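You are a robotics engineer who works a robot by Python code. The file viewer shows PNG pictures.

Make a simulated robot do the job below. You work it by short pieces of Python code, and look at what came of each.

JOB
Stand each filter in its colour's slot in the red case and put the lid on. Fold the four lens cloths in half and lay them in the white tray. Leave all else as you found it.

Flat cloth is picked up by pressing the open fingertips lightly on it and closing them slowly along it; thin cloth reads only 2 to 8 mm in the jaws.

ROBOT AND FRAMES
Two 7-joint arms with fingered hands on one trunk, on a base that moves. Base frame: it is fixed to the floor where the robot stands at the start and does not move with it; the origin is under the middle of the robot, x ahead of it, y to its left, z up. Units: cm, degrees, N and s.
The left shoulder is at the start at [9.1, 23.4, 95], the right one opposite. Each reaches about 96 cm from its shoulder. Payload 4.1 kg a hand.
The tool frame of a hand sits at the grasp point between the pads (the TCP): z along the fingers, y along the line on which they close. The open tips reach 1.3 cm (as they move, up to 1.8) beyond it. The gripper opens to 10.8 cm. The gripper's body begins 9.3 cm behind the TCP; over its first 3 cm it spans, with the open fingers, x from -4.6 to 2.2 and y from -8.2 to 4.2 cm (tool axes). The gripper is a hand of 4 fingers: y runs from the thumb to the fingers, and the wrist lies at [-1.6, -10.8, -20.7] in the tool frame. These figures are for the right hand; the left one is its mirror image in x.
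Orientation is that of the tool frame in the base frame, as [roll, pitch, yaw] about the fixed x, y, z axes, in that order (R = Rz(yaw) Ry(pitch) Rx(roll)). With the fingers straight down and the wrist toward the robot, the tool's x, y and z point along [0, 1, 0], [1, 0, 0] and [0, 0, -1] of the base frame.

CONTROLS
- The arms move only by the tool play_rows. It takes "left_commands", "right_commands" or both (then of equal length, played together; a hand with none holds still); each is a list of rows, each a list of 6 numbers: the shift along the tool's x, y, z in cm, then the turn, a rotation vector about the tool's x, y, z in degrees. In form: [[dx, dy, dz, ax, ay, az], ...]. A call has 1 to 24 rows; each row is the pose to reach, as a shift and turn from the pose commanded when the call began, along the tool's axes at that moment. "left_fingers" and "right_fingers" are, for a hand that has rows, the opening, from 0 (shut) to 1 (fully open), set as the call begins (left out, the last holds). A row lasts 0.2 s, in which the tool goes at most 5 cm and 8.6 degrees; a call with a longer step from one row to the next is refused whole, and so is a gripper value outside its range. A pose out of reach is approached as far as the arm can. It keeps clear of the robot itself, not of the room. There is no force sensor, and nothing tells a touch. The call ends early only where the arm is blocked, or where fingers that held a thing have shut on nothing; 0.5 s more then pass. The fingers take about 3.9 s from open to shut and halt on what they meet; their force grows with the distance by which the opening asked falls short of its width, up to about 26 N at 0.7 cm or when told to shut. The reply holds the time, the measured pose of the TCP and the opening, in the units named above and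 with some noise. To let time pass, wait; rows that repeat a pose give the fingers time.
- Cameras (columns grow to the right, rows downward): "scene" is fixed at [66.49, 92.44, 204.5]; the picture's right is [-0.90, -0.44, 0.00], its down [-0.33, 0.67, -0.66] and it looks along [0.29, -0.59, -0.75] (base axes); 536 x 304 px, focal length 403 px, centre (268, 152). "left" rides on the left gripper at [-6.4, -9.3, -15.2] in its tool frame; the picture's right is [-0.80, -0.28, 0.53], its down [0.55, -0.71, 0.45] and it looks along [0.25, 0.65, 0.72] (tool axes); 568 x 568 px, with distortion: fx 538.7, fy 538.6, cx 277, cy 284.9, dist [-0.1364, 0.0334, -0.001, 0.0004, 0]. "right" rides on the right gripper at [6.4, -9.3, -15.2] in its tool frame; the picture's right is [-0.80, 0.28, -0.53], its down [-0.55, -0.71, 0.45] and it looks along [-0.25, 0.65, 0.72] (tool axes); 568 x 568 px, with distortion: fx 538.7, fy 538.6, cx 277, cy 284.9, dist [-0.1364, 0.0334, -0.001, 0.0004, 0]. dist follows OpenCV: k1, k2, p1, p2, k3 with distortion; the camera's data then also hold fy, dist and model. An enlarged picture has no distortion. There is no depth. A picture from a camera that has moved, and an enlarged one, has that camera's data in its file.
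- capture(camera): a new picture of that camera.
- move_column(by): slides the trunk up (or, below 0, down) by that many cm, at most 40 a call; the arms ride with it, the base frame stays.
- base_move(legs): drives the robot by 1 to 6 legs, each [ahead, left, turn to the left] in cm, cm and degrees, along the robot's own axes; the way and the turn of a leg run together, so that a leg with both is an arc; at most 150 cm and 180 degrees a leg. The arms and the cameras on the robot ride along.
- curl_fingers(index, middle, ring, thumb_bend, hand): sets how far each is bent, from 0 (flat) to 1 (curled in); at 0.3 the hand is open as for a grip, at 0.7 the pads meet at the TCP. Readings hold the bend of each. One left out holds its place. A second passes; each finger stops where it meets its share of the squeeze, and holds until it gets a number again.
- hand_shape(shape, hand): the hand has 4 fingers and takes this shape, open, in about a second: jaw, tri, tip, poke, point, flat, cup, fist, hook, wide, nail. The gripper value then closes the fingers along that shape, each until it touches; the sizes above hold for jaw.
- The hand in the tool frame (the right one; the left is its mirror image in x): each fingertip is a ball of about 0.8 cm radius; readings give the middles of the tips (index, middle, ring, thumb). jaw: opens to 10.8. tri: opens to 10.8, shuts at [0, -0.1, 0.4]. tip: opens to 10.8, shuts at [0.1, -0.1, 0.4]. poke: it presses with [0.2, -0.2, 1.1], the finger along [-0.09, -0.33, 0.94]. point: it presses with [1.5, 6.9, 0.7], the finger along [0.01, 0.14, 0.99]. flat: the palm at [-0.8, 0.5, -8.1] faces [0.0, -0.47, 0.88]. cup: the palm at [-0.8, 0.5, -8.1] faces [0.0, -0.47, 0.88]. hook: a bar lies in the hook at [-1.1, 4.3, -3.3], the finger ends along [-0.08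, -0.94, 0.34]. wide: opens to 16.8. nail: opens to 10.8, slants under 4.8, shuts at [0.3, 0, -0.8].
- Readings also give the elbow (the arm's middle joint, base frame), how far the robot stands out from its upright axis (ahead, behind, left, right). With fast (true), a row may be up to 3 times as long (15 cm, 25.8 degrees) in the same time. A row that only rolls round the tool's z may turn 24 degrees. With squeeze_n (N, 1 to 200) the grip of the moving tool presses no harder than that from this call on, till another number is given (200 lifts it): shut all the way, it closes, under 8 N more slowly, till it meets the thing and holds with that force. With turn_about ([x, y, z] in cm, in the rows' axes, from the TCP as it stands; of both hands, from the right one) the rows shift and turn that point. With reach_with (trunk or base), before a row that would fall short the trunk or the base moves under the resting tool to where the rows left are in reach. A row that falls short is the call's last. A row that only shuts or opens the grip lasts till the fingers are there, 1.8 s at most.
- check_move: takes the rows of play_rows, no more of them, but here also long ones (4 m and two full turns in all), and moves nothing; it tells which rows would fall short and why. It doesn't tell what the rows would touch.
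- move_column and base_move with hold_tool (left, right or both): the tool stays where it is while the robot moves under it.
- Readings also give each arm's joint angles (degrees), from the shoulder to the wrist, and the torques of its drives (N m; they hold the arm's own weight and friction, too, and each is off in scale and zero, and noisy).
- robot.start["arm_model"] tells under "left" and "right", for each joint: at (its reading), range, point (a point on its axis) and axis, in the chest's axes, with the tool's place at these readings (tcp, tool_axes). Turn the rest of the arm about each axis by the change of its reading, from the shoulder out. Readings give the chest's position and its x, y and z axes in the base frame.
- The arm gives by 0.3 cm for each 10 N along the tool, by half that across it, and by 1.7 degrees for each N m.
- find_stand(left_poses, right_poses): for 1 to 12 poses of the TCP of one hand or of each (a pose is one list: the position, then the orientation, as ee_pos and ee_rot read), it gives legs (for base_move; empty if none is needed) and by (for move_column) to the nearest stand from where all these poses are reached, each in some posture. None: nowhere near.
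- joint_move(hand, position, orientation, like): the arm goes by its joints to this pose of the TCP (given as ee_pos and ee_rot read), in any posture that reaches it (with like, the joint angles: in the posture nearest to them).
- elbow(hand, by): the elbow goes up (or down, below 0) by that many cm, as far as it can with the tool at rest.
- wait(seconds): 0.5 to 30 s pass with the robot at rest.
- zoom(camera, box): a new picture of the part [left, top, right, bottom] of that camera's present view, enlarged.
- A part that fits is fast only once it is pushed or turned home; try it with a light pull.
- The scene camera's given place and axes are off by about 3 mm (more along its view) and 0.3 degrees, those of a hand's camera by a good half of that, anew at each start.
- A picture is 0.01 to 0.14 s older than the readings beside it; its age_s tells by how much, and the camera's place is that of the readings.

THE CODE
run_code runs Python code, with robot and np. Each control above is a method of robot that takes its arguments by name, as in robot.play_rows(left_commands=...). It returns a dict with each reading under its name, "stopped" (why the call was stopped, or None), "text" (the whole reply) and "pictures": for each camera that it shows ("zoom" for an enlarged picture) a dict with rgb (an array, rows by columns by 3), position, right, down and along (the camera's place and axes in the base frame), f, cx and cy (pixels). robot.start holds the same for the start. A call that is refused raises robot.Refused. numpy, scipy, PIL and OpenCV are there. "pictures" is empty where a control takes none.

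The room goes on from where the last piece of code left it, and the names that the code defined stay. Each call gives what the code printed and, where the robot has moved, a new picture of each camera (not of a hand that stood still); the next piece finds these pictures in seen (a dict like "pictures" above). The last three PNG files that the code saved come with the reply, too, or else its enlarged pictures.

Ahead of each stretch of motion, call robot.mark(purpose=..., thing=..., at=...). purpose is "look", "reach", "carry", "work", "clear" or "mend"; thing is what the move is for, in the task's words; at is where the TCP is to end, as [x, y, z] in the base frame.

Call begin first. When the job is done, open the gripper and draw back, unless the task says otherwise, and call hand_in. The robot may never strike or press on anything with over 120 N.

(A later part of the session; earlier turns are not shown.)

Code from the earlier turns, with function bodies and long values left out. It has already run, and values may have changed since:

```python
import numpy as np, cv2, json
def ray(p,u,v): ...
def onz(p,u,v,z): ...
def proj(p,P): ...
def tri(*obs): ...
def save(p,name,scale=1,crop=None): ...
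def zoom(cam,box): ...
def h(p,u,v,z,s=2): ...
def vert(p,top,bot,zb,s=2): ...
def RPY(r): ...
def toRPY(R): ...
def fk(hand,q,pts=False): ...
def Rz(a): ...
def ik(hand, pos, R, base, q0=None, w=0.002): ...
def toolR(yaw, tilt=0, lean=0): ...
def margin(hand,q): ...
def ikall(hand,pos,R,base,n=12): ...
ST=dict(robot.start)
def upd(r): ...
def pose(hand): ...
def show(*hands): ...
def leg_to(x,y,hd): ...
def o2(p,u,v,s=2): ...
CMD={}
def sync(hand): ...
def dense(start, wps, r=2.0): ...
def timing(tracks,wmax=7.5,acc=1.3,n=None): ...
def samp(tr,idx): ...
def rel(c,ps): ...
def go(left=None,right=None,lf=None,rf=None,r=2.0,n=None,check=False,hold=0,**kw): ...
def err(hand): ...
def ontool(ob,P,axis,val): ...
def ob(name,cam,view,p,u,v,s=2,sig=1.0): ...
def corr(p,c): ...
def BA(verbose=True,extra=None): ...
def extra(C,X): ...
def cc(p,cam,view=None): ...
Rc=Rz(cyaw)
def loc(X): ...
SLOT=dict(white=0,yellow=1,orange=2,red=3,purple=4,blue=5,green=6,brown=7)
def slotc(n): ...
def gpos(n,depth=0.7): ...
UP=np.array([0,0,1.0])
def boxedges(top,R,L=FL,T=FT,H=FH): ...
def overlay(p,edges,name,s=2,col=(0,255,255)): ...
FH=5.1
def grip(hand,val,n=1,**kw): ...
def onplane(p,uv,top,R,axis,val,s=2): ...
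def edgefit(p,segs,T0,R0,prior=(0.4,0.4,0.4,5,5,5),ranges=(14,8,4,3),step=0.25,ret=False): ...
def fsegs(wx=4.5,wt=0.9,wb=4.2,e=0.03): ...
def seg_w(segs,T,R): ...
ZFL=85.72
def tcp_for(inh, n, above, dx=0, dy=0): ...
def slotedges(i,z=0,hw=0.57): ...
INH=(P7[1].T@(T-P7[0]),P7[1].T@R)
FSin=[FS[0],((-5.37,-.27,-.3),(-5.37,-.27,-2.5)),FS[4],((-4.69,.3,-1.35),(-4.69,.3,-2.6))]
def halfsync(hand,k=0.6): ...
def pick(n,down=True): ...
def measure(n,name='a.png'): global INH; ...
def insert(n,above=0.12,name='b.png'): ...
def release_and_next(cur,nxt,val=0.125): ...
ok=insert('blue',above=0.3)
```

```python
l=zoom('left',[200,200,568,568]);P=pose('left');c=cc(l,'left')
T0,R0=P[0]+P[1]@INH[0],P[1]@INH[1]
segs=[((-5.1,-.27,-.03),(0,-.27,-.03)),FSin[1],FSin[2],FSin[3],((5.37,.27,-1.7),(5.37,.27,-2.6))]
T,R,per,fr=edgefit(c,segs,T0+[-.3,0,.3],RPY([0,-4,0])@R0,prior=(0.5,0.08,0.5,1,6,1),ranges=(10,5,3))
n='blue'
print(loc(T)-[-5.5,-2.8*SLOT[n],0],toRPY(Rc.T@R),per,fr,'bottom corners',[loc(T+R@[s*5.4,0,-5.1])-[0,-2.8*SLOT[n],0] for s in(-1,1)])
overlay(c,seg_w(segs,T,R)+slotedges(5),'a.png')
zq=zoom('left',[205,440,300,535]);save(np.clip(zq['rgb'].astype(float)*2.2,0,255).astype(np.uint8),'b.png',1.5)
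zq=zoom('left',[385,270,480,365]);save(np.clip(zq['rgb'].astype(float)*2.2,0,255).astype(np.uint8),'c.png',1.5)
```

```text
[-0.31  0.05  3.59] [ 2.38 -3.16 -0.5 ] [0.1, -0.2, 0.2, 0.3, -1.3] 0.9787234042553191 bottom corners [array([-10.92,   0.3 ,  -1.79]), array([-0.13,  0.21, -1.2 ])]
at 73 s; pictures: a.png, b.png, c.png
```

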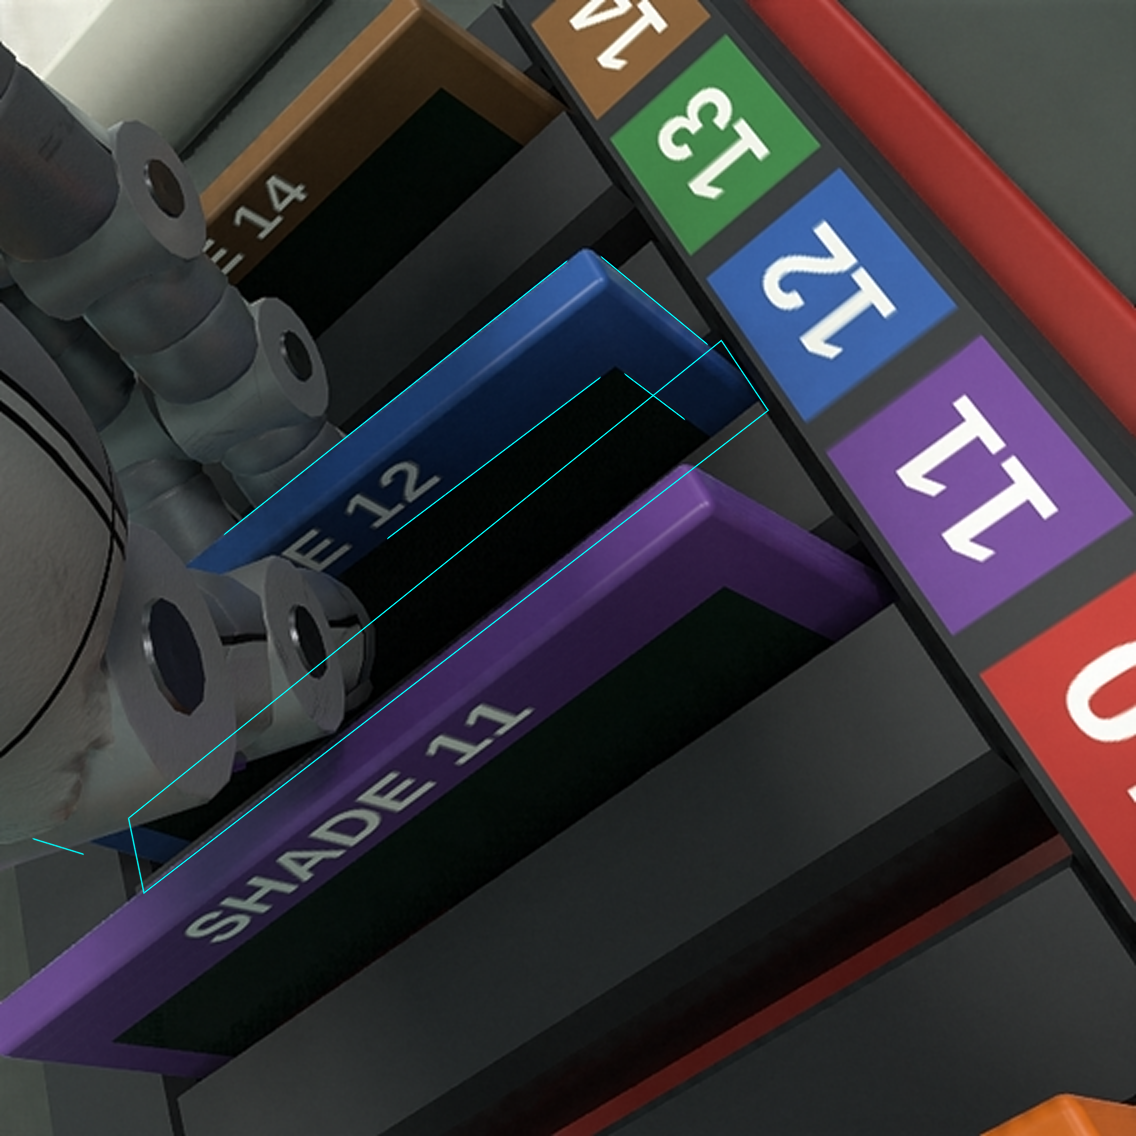

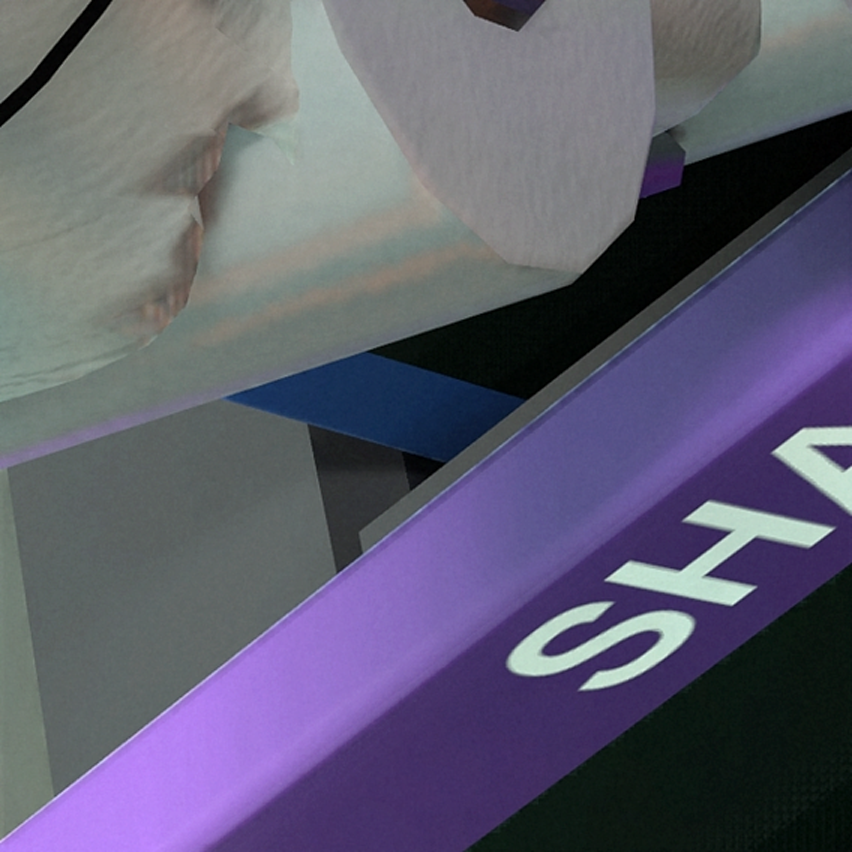

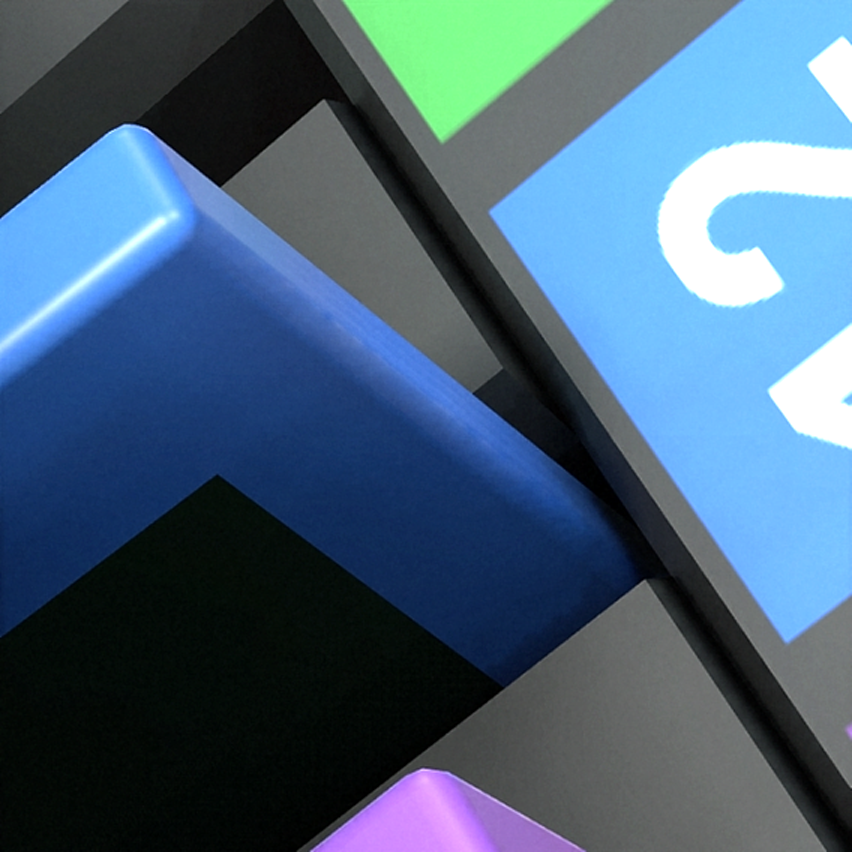

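```python
Rn=Rc@RPY([0,-3.2,0])@Rc.T@R0; Tn=T.copy()
INH=(P[1].T@(Tn-P[0]),P[1].T@Rn);sync('left')
b,Rb=tcp_for(INH,'blue',0.25,dx=-0.04);print(b-P[0])
robot.mark(purpose='mend',thing='blue filter',at=list(map(float,b)))
go(left=[(b,Rb,0.3)],n=4);print(err('left'),ST['left_fingertips'])
l=zoom('left',[200,200,568,568]);P=pose('left');c=cc(l,'left');T0,R0=P[0]+P[1]@INH[0],P[1]@INH[1]
T,R,per,fr=edgefit(c,segs[:4],T0,R0,prior=(0.3,0.08,0.5,1,4,1),ranges=(10,5,3))
print(loc(T)-[-5.5,-2.8*SLOT[n],0],T[2],toRPY(Rc.T@R),per,fr)
overlay(c,seg_w(segs[:4],T0,R0)+slotedges(5),'a.png')
```

```text
[ 0.22 -0.03 -0.49]
(array([-0.07, -0.01,  0.17]), array([ 0.05, -0.3 , -0.1 ])) [[-1.0, 0.76, 0.45], [0.99, 0.72, 0.41], [2.72, -0.39, -7.15], [-0.09, -1.0, 0.26]]
[-0.1   0.01  3.28] 91.22796907017754 [ 2.69  0.34 -0.29] [-0.0, -0.2, 0.1, 0.3] 1.0
at 74 s; pictures: scene, left, a.png
```

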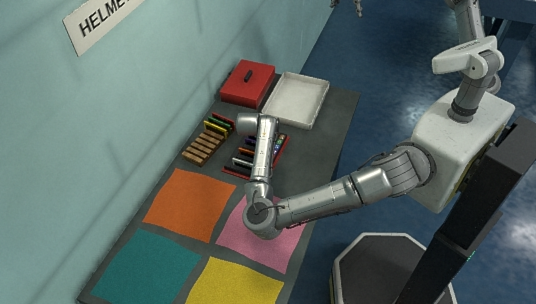

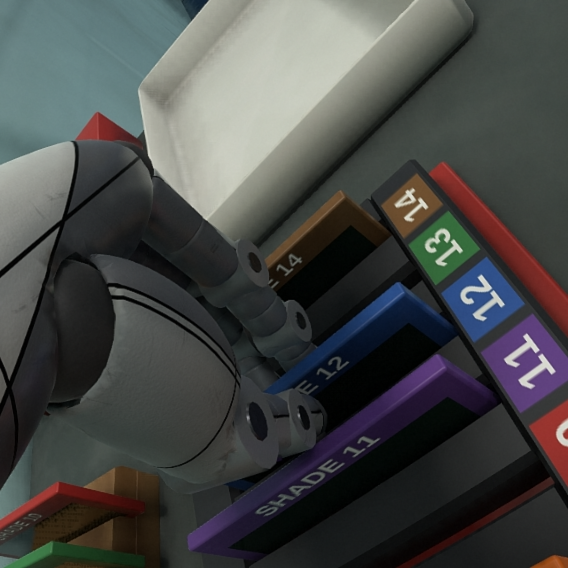

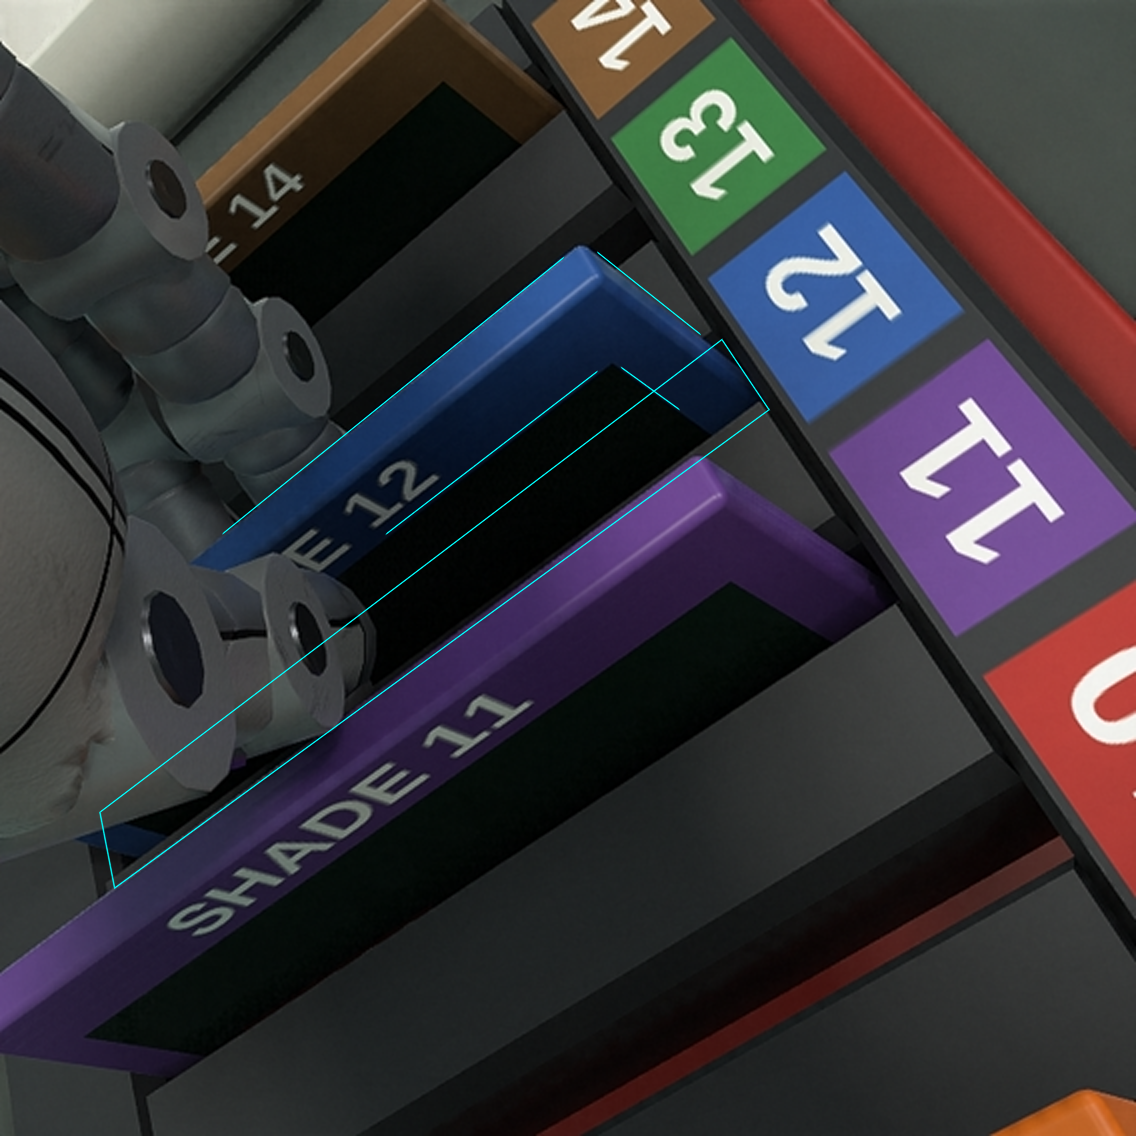

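```python
_t=tcp_for
def tcp_for(inh,n,above,dx=-0.04,dy=0): return _t(inh,n,above,dx,dy)
release_and_next('blue','yellow',val=0.12);pick('yellow',down=False)
```

```text
open 1.37 [[-0.96, 1.3, 0.47], [0.96, 1.33, 0.28], [2.72, -0.39, -7.15], [-0.03, -1.51, 0.24]]
at yellow (array([-0.03,  0.1 , -0.08]), array([-0.19,  0.11,  0.31])) [[-0.97, 1.42, 0.51], [0.86, 1.31, 0.4], [2.75, -0.8, -6.1], [0.0, -1.54, 0.34]]
grip 0.07 [[-0.96, 0.8, 0.52], [1.04, 0.75, 0.42], [2.64, -0.68, -6.15], [-0.13, -0.98, 0.27]] (array([-0.01,  0.08, -0.08]), array([-0.09,  0.11,  0.13]))
left [116.94, 7.99, 93.53] [176.3, -10.9, 2.2] gap 0.18 tips [[-0.96, 0.8, 0.52], [0.9, 0.77, 0.43], [2.89, -0.52, -7.1], [-0.17, -0.88, 0.38]] q [29.4, 72.4, -25.7, 118.1, 88.5, -58.0, -30.0] el [90.8, 45.4, 110.1]
t 83.7 base [50.35, -1.86, -20.0] chest [50.58, -2.27, 118.5]
(array([-0.01,  0.07, -0.03]), array([-0.1 ,  0.23, -0.13]))
top [-0.01  0.03  6.18] bottom [-0.06  0.07  1.08] [ 0.44  0.61 -1.36] [-1.1, 0.0, -0.4, 0.3, 0.4, -0.2, 0.8, -0.1] 1.0 inh [ 0.2  -0.07 -0.58]
at 84 s; pictures: scene, left, a.png
```

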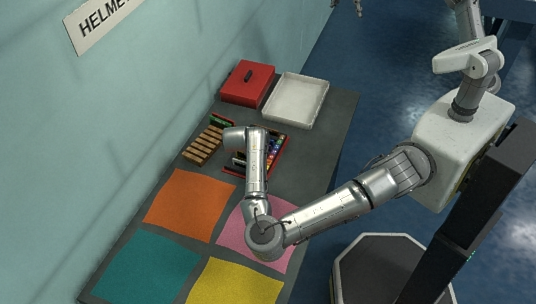

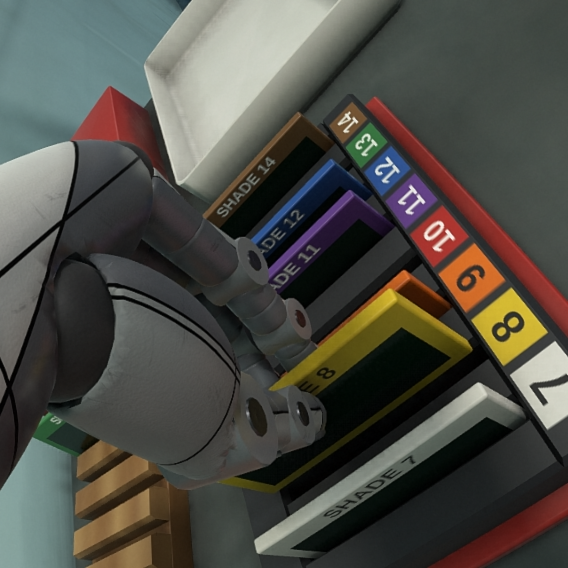

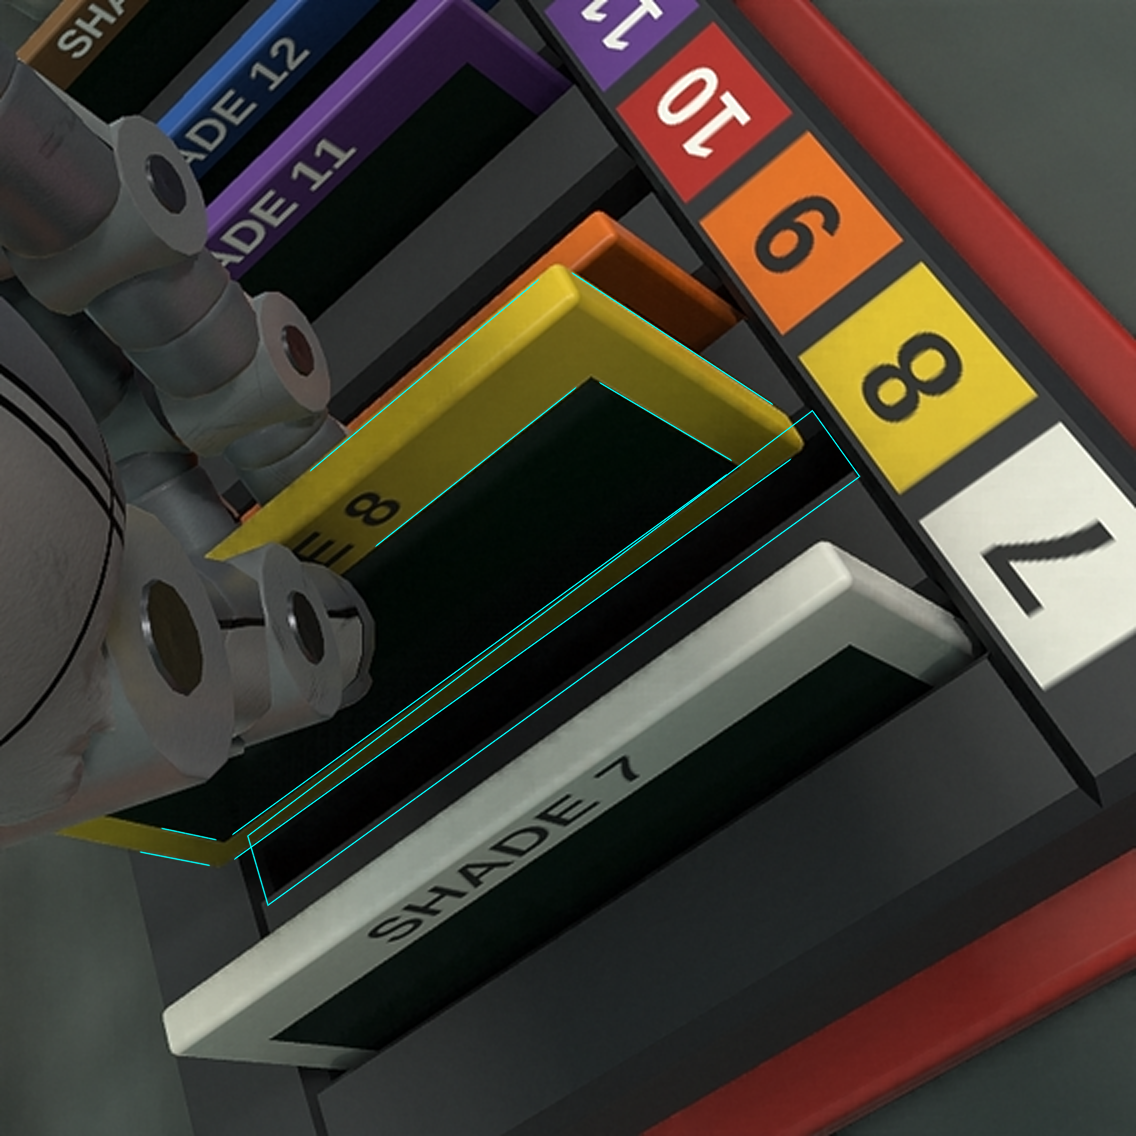

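```python
ok=insert('yellow',above=0.3)
if ok:
    INH0=INH
    release_and_next('yellow','green',val=0.12);pick('green',down=False)
```

```text
in (array([-0.  , -0.03,  0.23]), array([ 0.08, -0.48,  0.06])) 0.11 [[-0.96, 0.8, 0.52], [0.9, 0.77, 0.43], [2.89, -0.52, -7.1], [-0.17, -0.88, 0.38]]
shift in hand [-0.06  0.02  0.06] top z 91.41 [0.0, -0.1, 0.2, 0.2] 1.0
open 1.22 [[-0.89, 1.38, 0.47], [1.0, 1.47, 0.33], [2.89, -0.52, -7.1], [-0.02, -1.47, 0.34]]
at green (array([ 0.09, -0.05, -0.07]), array([-0.29,  0.02,  0.09])) [[-1.03, 1.49, 0.47], [1.03, 1.38, 0.42], [2.72, -0.8, -6.02], [0.04, -1.52, 0.37]]
grip 0.25 [[-0.89, 0.91, 0.36], [1.07, 0.89, 0.45], [2.74, -0.71, -7.0], [-0.05, -0.96, 0.36]] (array([-0.02, -0.  , -0.08]), array([-0.2 ,  0.02,  0.11]))
left [117.85, -6.06, 93.34] [175.7, -11.5, 3.9] gap 0.29 tips [[-0.95, 0.79, 0.32], [1.02, 0.86, 0.38], [2.74, -0.35, -7.06], [-0.05, -0.96, 0.36]] q [43.4, 56.2, -38.0, 114.9, 70.8, -61.5, -13.6] el [97.5, 35.3, 105.9]
t 97.0 base [50.35, -1.86, -20.0] chest [50.61, -2.35, 118.48]
(array([ 0.07, -0.03, -0.08]), array([-0.14,  0.  ,  0.22]))
top [-0.01 -0.03  6.11] bottom [-0.14 -0.05  1.01] [-0.28  1.53  1.22] [-0.5, 0.0, -0.3, 0.5, 0.5, -0.0, 1.1, -0.1] 1.0 inh [ 0.19 -0.07 -0.7 ]
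at 97 s; pictures: scene, left, b.png, a.png
```

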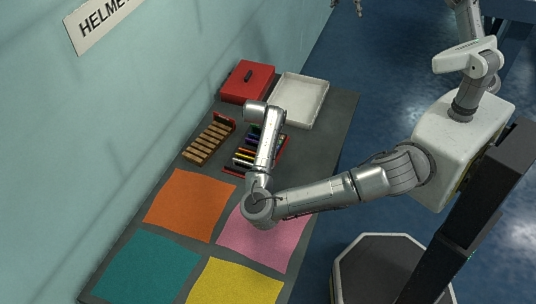

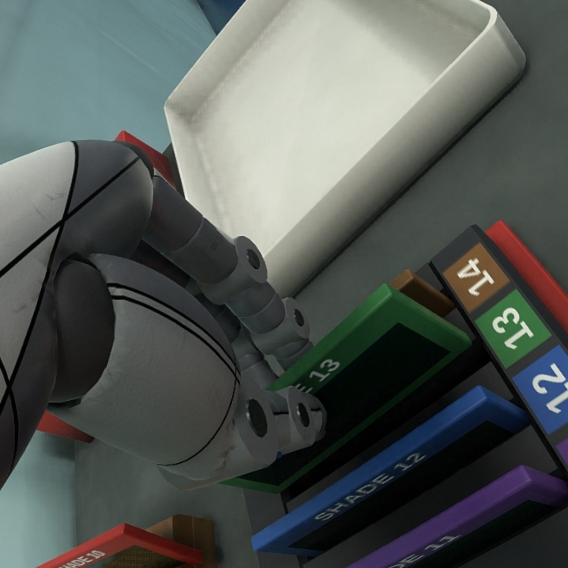

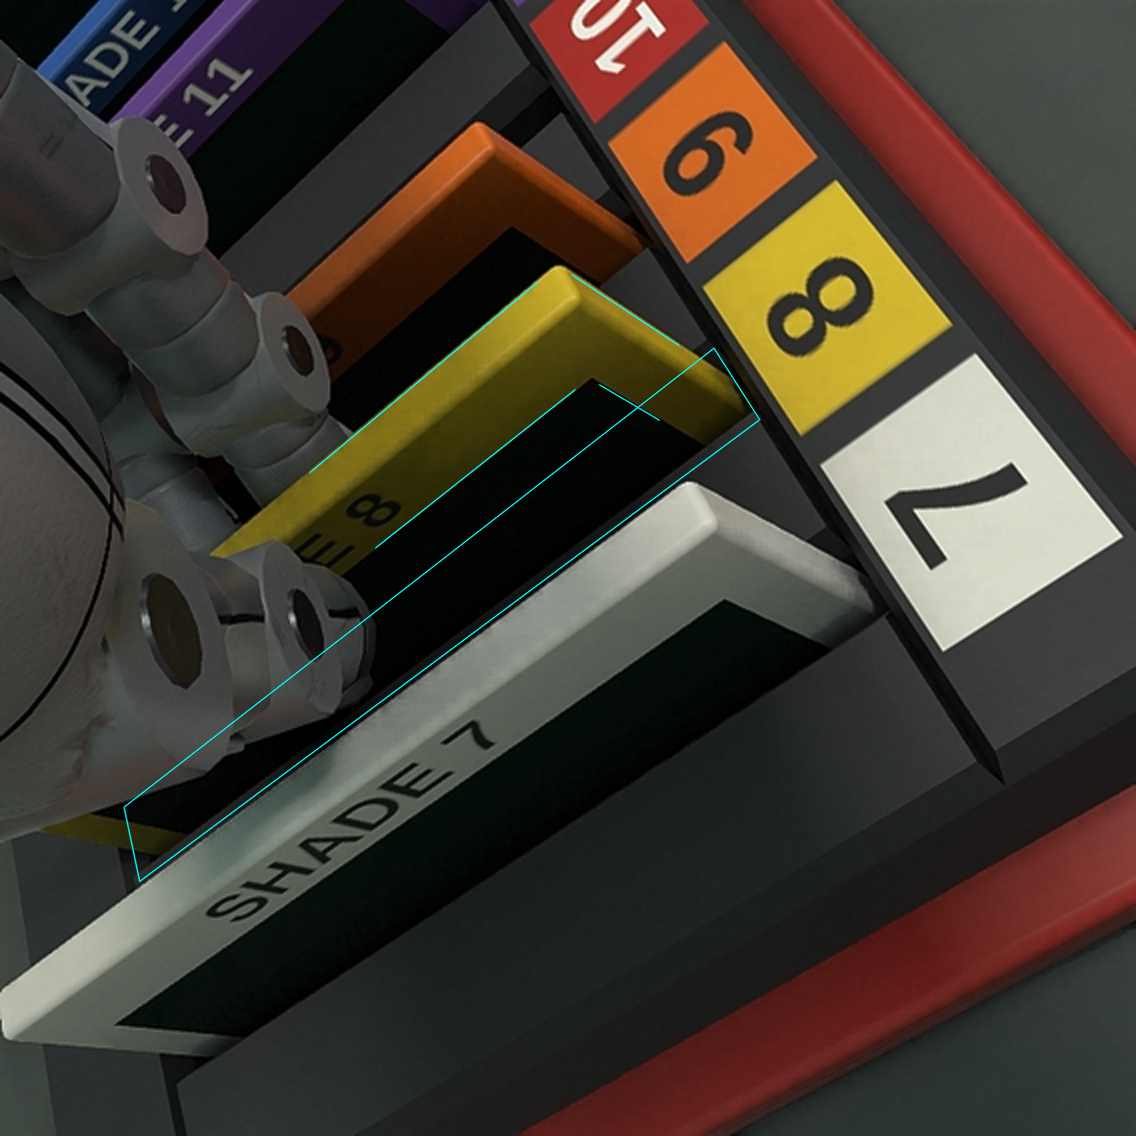

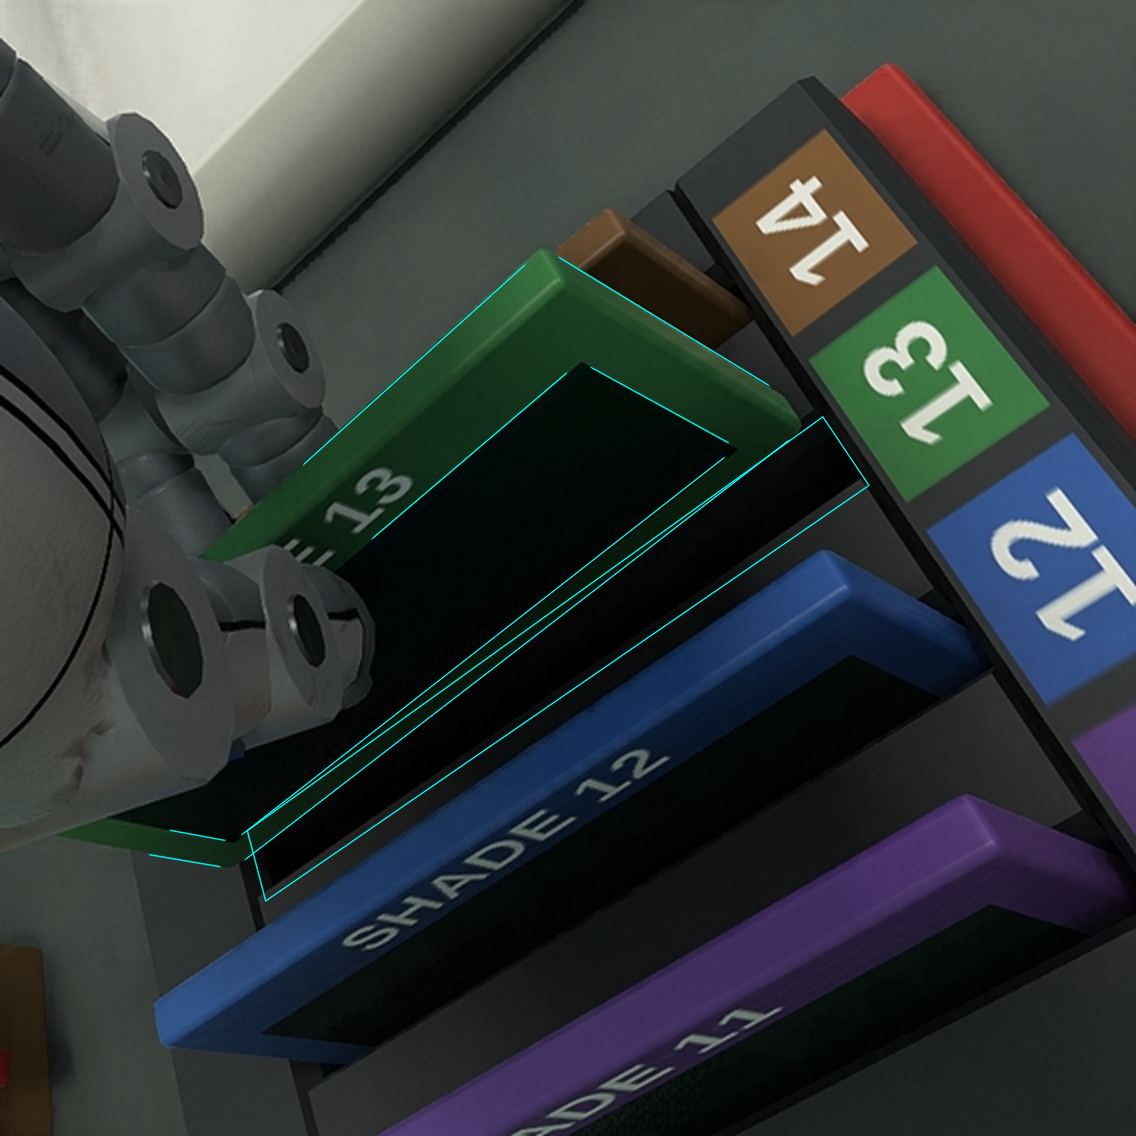

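```python
ok=insert('green',above=0.25)
if ok:
    release_and_next('green','red',val=0.12);pick('red',down=False)
```

```text
in (array([-0.03, -0.08,  0.34]), array([-0.38, -0.29, -0.21])) 0.32 [[-0.95, 0.79, 0.32], [0.99, 0.76, 0.25], [2.74, -0.35, -7.06], [-0.1, -1.01, 0.3]]
shift in hand [-0.03  0.01  0.02] top z 91.44 [-0.2, -0.2, 0.2, 0.3] 1.0
at 99 s; pictures: scene, left, b.png
```

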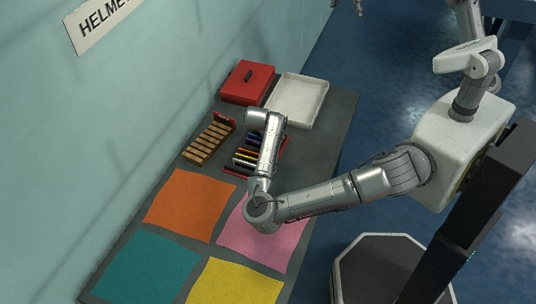

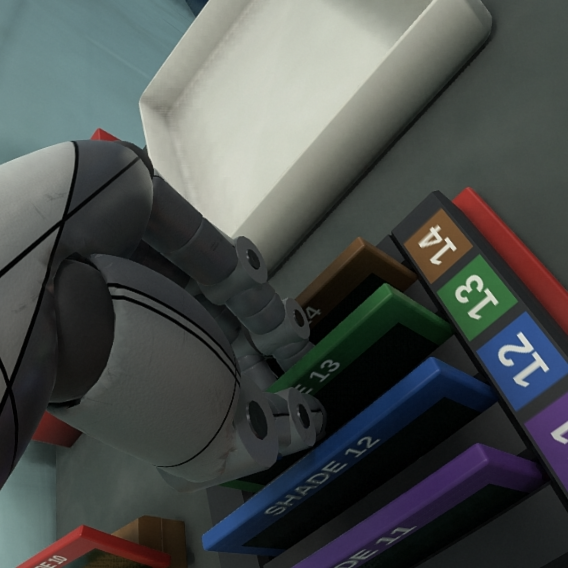

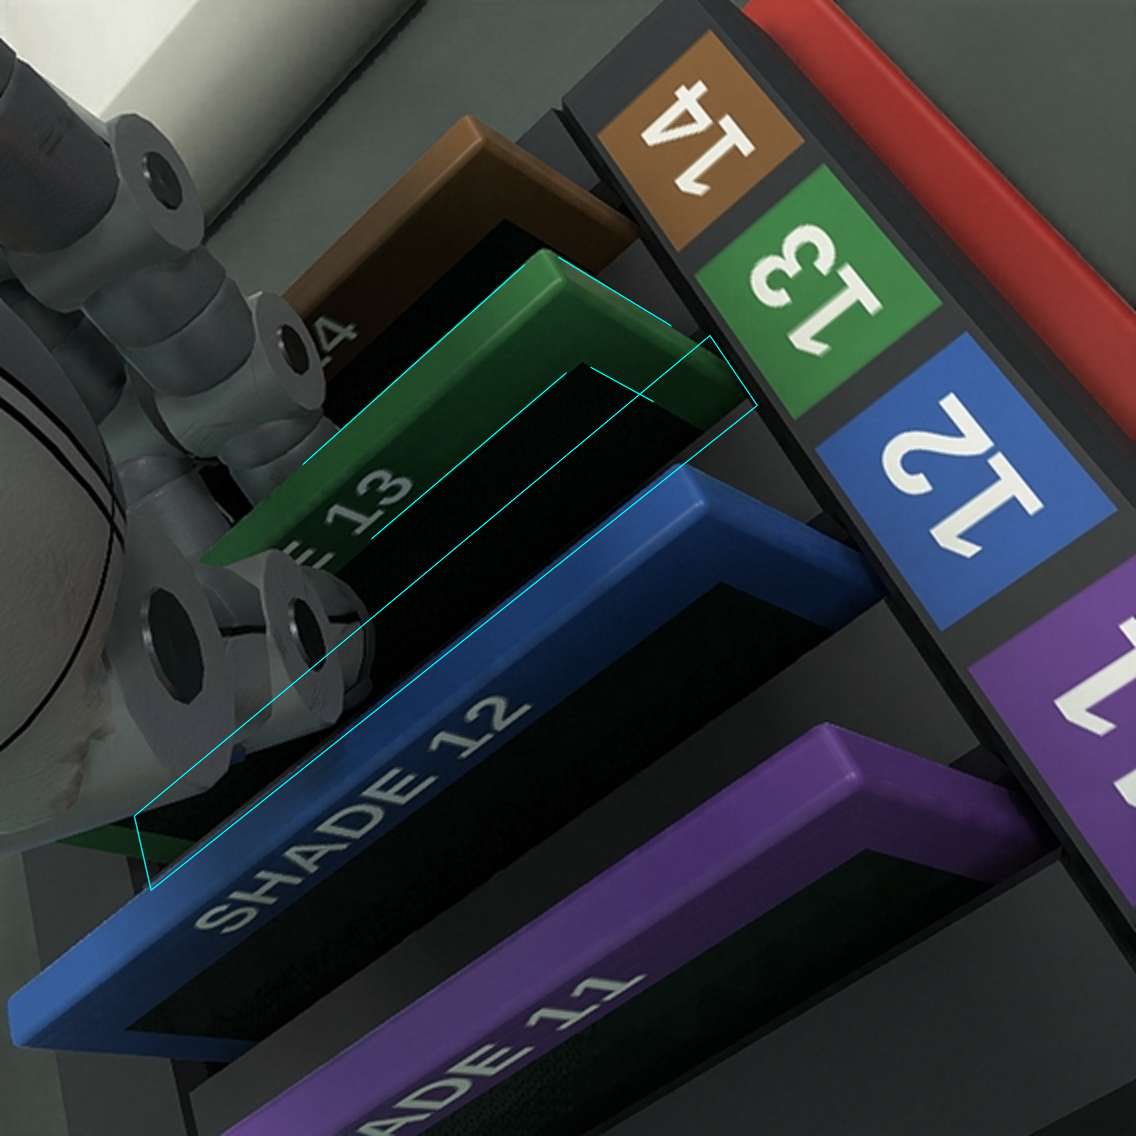

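```python
rr=robot.capture(camera='left');print({k:v for k,v in rr.items() if k not in('pictures',)})
release_and_next('green','red',val=0.12);pick('red',down=False)
```

```text
{'stopped': None, 'text': 'taken', 'taken': ''}
open 1.22 [[-0.94, 1.21, 0.5], [1.03, 1.25, 0.26], [2.74, -0.35, -7.06], [-0.04, -1.43, 0.32]]
at red (array([ 0.05, -0.01, -0.26]), array([ 0.21,  0.18, -0.11])) [[-0.98, 1.41, 0.33], [1.0, 1.36, 0.43], [2.72, -0.78, -5.99], [-0.06, -1.47, 0.22]]
grip 0.04 [[-0.88, 0.78, 0.46], [0.94, 0.86, 0.53], [2.66, -0.74, -6.38], [-0.06, -1.01, 0.41]] (array([ 0.05,  0.01, -0.28]), array([ 0.21,  0.18, -0.11]))
left [117.27, 2.4, 93.33] [176.2, -11.5, 3.9] gap 0.04 tips [[-0.88, 0.78, 0.46], [0.88, 0.77, 0.41], [2.68, -0.46, -7.04], [-0.06, -1.01, 0.41]] q [36.0, 67.1, -32.6, 118.7, 79.5, -57.9, -20.5] el [93.7, 42.1, 108.5]
t 108.0 base [50.35, -1.86, -20.0] chest [50.58, -2.29, 118.33]
(array([ 0.  ,  0.04, -0.09]), array([0.34, 0.04, 0.32]))
top [-0.23  0.11  6.16] bottom [-0.29 -0.05  1.06] [-1.84  0.84  3.15] [-0.9, 0.1, -0.5, 0.5, 0.3, -0.2, 0.5, -0.1] 0.9562043795620438 inh [ 0.04 -0.13 -0.8 ]
at 108 s; pictures: scene, left, a.png
```

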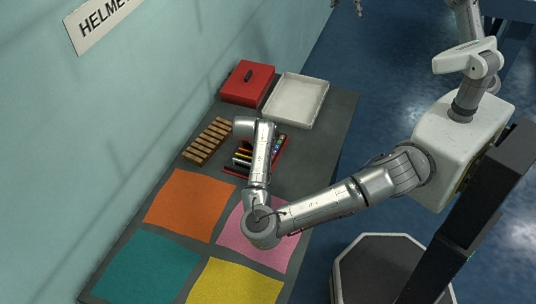

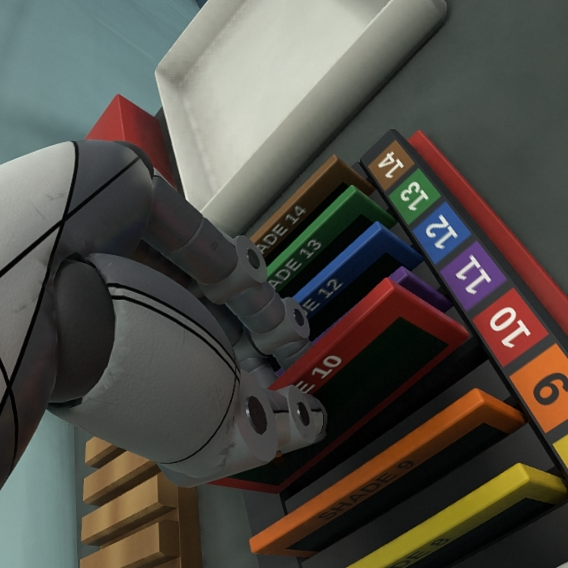

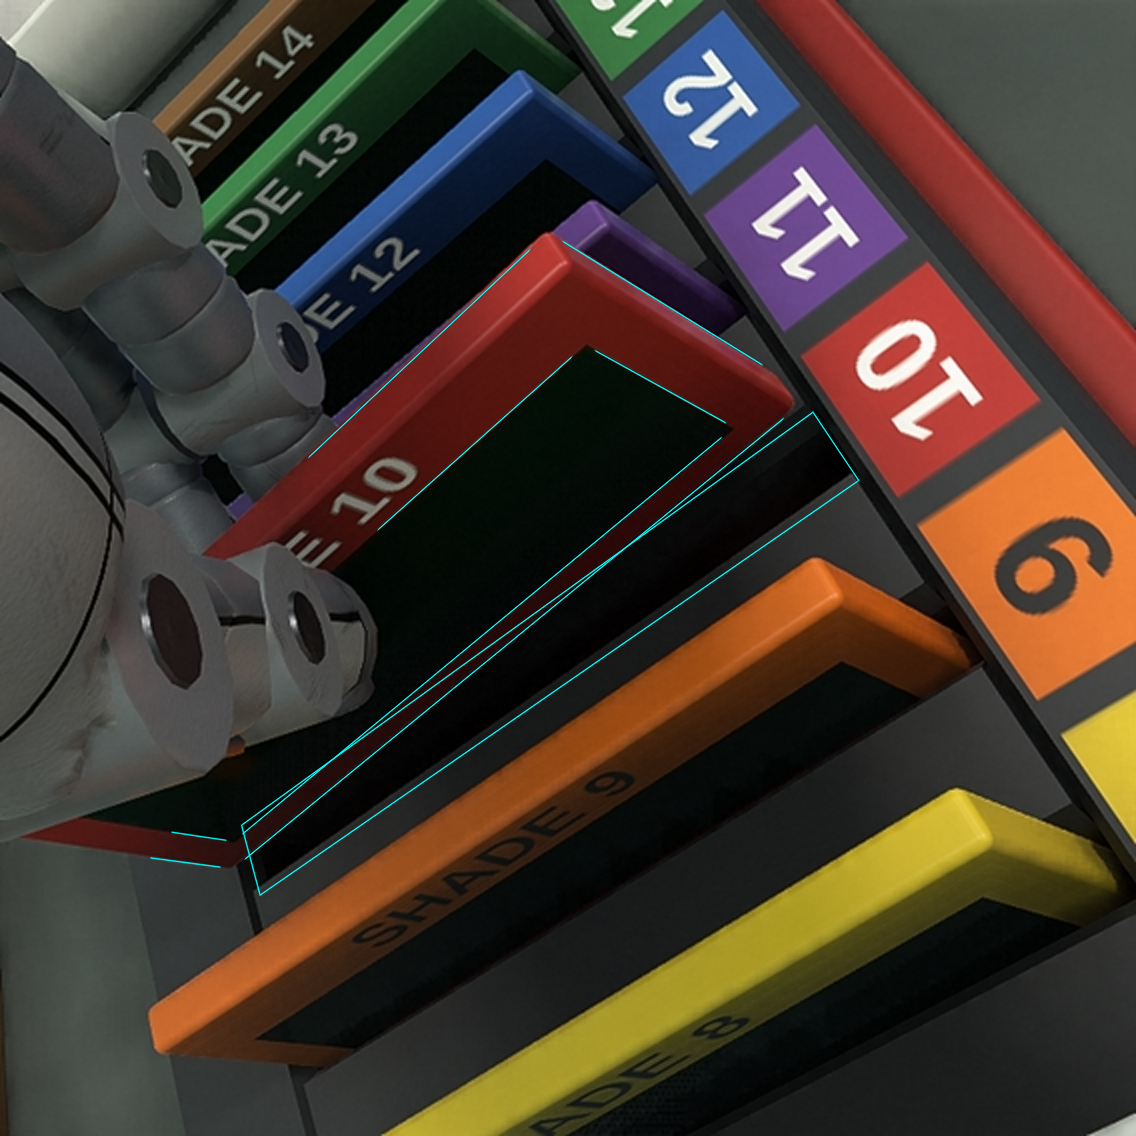

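```python
sync('left');n='red'
a,Ra=tcp_for(INH,n,2.85);b,Rb=tcp_for(INH,n,0.6)
go(left=[(a,Ra,0.2,0.1),(b,Rb,0.5)]);print('in',err('left'),ST['left_finger_gap'],ST['left_fingertips'])
l=zoom('left',[200,200,568,568]);P=pose('left');c=cc(l,'left');T0,R0=P[0]+P[1]@INH[0],P[1]@INH[1]
T,R,per,fr=edgefit(c,FSin,T0,R0,prior=(0.2,0.1,0.5,1,3,1));print(T-T0,T[2],toRPY(Rc.T@R))
overlay(c,seg_w(FSin,T0,R0)+slotedges(SLOT[n]),'a.png')
```

```text
in (array([-0.04, -0.02,  0.21]), array([-0.03,  0.15, -0.05])) 0.0 [[-0.88, 0.78, 0.46], [0.88, 0.77, 0.41], [2.68, -0.46, -7.04], [-0.06, -1.01, 0.41]]
[-0.04 -0.    0.06] 91.68781603563431 [3.62 0.59 0.16]
at 110 s; pictures: scene, left, a.png
```

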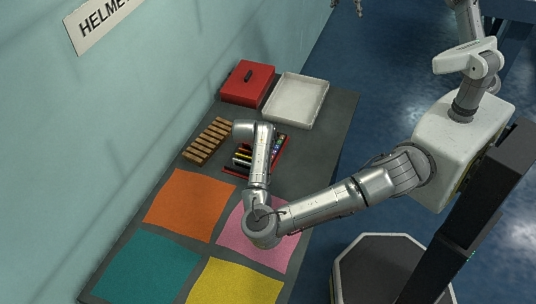

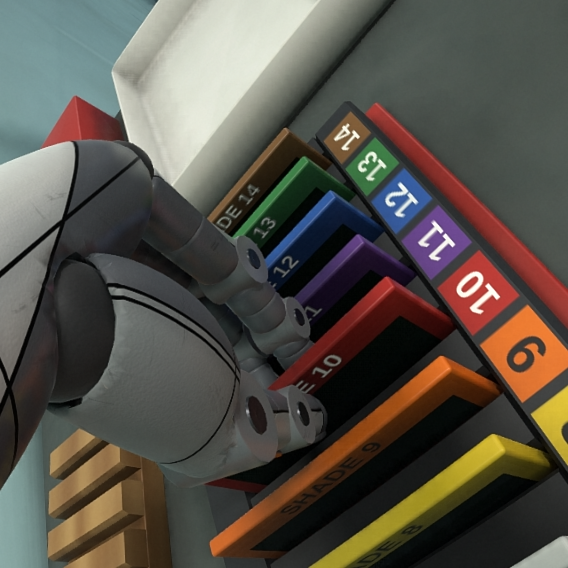

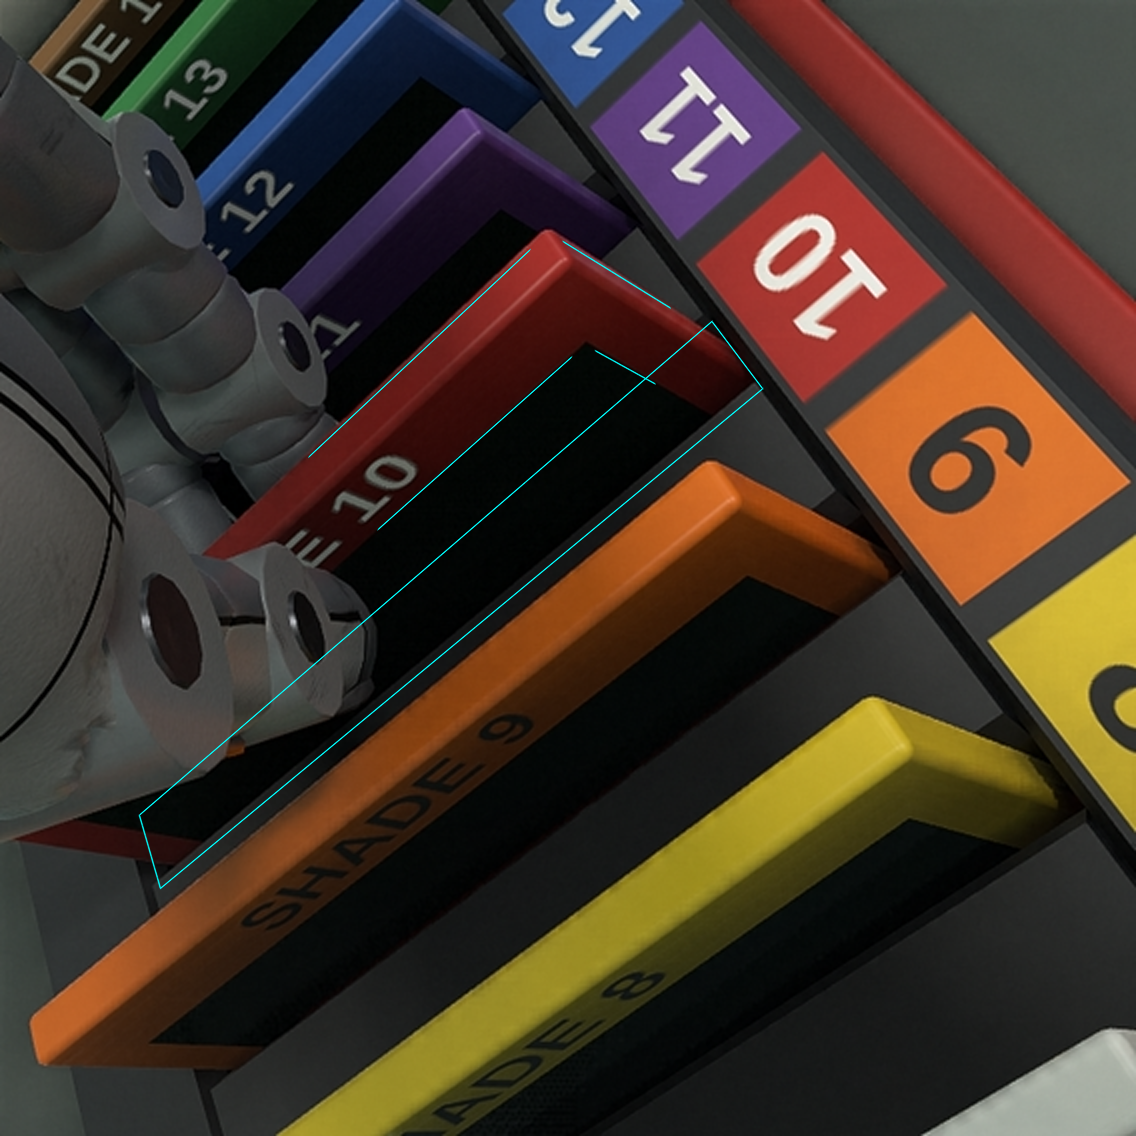

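```python
release_and_next('red',None,val=0.12)
p,R=CMD['left']
go(left=[(p+1.6*UP,R,1.2,0),([116.5,3,104],toolR(0,6,0),3.0)]);show('left');print(err('left'))
l10=zoom('left',[168,100,568,500]);c10=cc(l10,'left');L10=seen['left']
overlay(c10,sum([boxedges(np.r_[slotc(k)[:2],ZFL+FH],Rc,H=2.8) for k in SLOT],[]),'a.png')
for base in [(55,-3,5.6,118.4),(57,-8,5.6,118.4),(55,-3,5.6,125)]:
    print(base);q=np.array(ST['right_joint angles'])
    for pos,R in [([125,-25,112],toolR(96)),([139.3,-33.5,100],toolR(97)),([139.3,-33.5,92],toolR(97)),([128,-15,100],toolR(95)),([117.5,1,100],toolR(93.5)),([117.5,1,92.5],toolR(93.5))]:
        q,e,el=ik('right',pos,R,base,q);print('  ',pos,q.round(0),round(e,2),el.round(0))
```

```text
open 1.33 [[-0.9, 1.39, 0.41], [0.96, 1.32, 0.37], [2.71, -0.7, -6.13], [0.06, -1.55, 0.23]]
left [116.55, 2.99, 104.0] [-180.0, -5.7, -0.3] gap 1.22 tips [[-0.9, 1.39, 0.41], [0.91, 1.37, 0.42], [2.69, -0.78, -5.98], [0.06, -1.55, 0.23]] q [49.3, 70.3, -29.2, 115.0, 97.3, -72.6, -20.8] el [96.5, 40.6, 114.81]
t 113.8 base [50.35, -1.86, -20.0] chest [50.59, -2.29, 118.33]
(array([ 0.05, -0.01,  0.  ]), array([ 0. ,  0.3, -0.3]))
(55, -3, 5.6, 118.4)
   [125, -25, 112] [  86.   74.  -67.   92. -100.   70. -141.] 0.0 [ 92. -52. 129.]
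   [139.3, -33.5, 100] [  78.   62.  -76.   56.  -90.   51. -169.] 0.4 [ 97. -48. 123.]
   [139.3, -33.5, 92] [  73.   59.  -79.   54.  -90.   43. -169.] 0.32 [ 98. -47. 119.]
   [128, -15, 100] [  86.   59.  -79.   88. -111.   62. -125.] 0.0 [ 99. -45. 126.]
   [117.5, 1, 100] [  93.   42.  -79.   99. -118.   78.  -98.] 0.0 [103. -34. 127.]
   [117.5, 1, 92.5] [  87.   39.  -83.   98. -125.   75.  -94.] 0.0 [104. -33. 123.]
(57, -8, 5.6, 118.4)
   [125, -25, 112] [  88.   70.  -67.   96. -103.   74. -133.] 0.0 [ 96. -55. 129.]
   [139.3, -33.5, 100] [  75.   61.  -67.   63. -101.   56. -160.] 0.0 [100. -53. 121.]
   [139.3, -33.5, 92] [  70.   58.  -69.   62. -103.   49. -159.] 0.0 [100. -52. 117.]
   [128, -15, 100] [  82.   53.  -69.   91. -118.   71. -121.] 0.0 [103. -47. 123.]
   [117.5, 1, 100] [  89.   34.  -71.   97. -122.   87.  -97.] 0.0 [106. -34. 123.]
   [117.5, 1, 92.5] [  83.   32.  -75.   96. -129.   83.  -94.] 0.0 [107. -34. 119.]
(55, -3, 5.6, 125)
   [125, -25, 112] [  80.   74.  -69.   94. -105.   64. -137.] 0.0 [ 93. -53. 133.]
   [139.3, -33.5, 100] [  74.   60.  -78.   55.  -90.   44. -169.] 0.3 [ 98. -47. 126.]
   [139.3, -33.5, 92] [  69.   56.  -81.   51.  -90.   37. -169.] 0.56 [ 98. -46. 122.]
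   [128, -15, 100] [  80.   56.  -80.   88. -117.   58. -121.] 0.0 [100. -44. 129.]
   [117.5, 1, 100] [  86.   40.  -80.   98. -125.   77.  -95.] 0.0 [104. -33. 129.]
   [117.5, 1, 92.5] [  80.   36.  -83.   96. -132.   73.  -92.] 0.0 [104. -33. 124.]
at 114 s; pictures: scene, left, a.png
```

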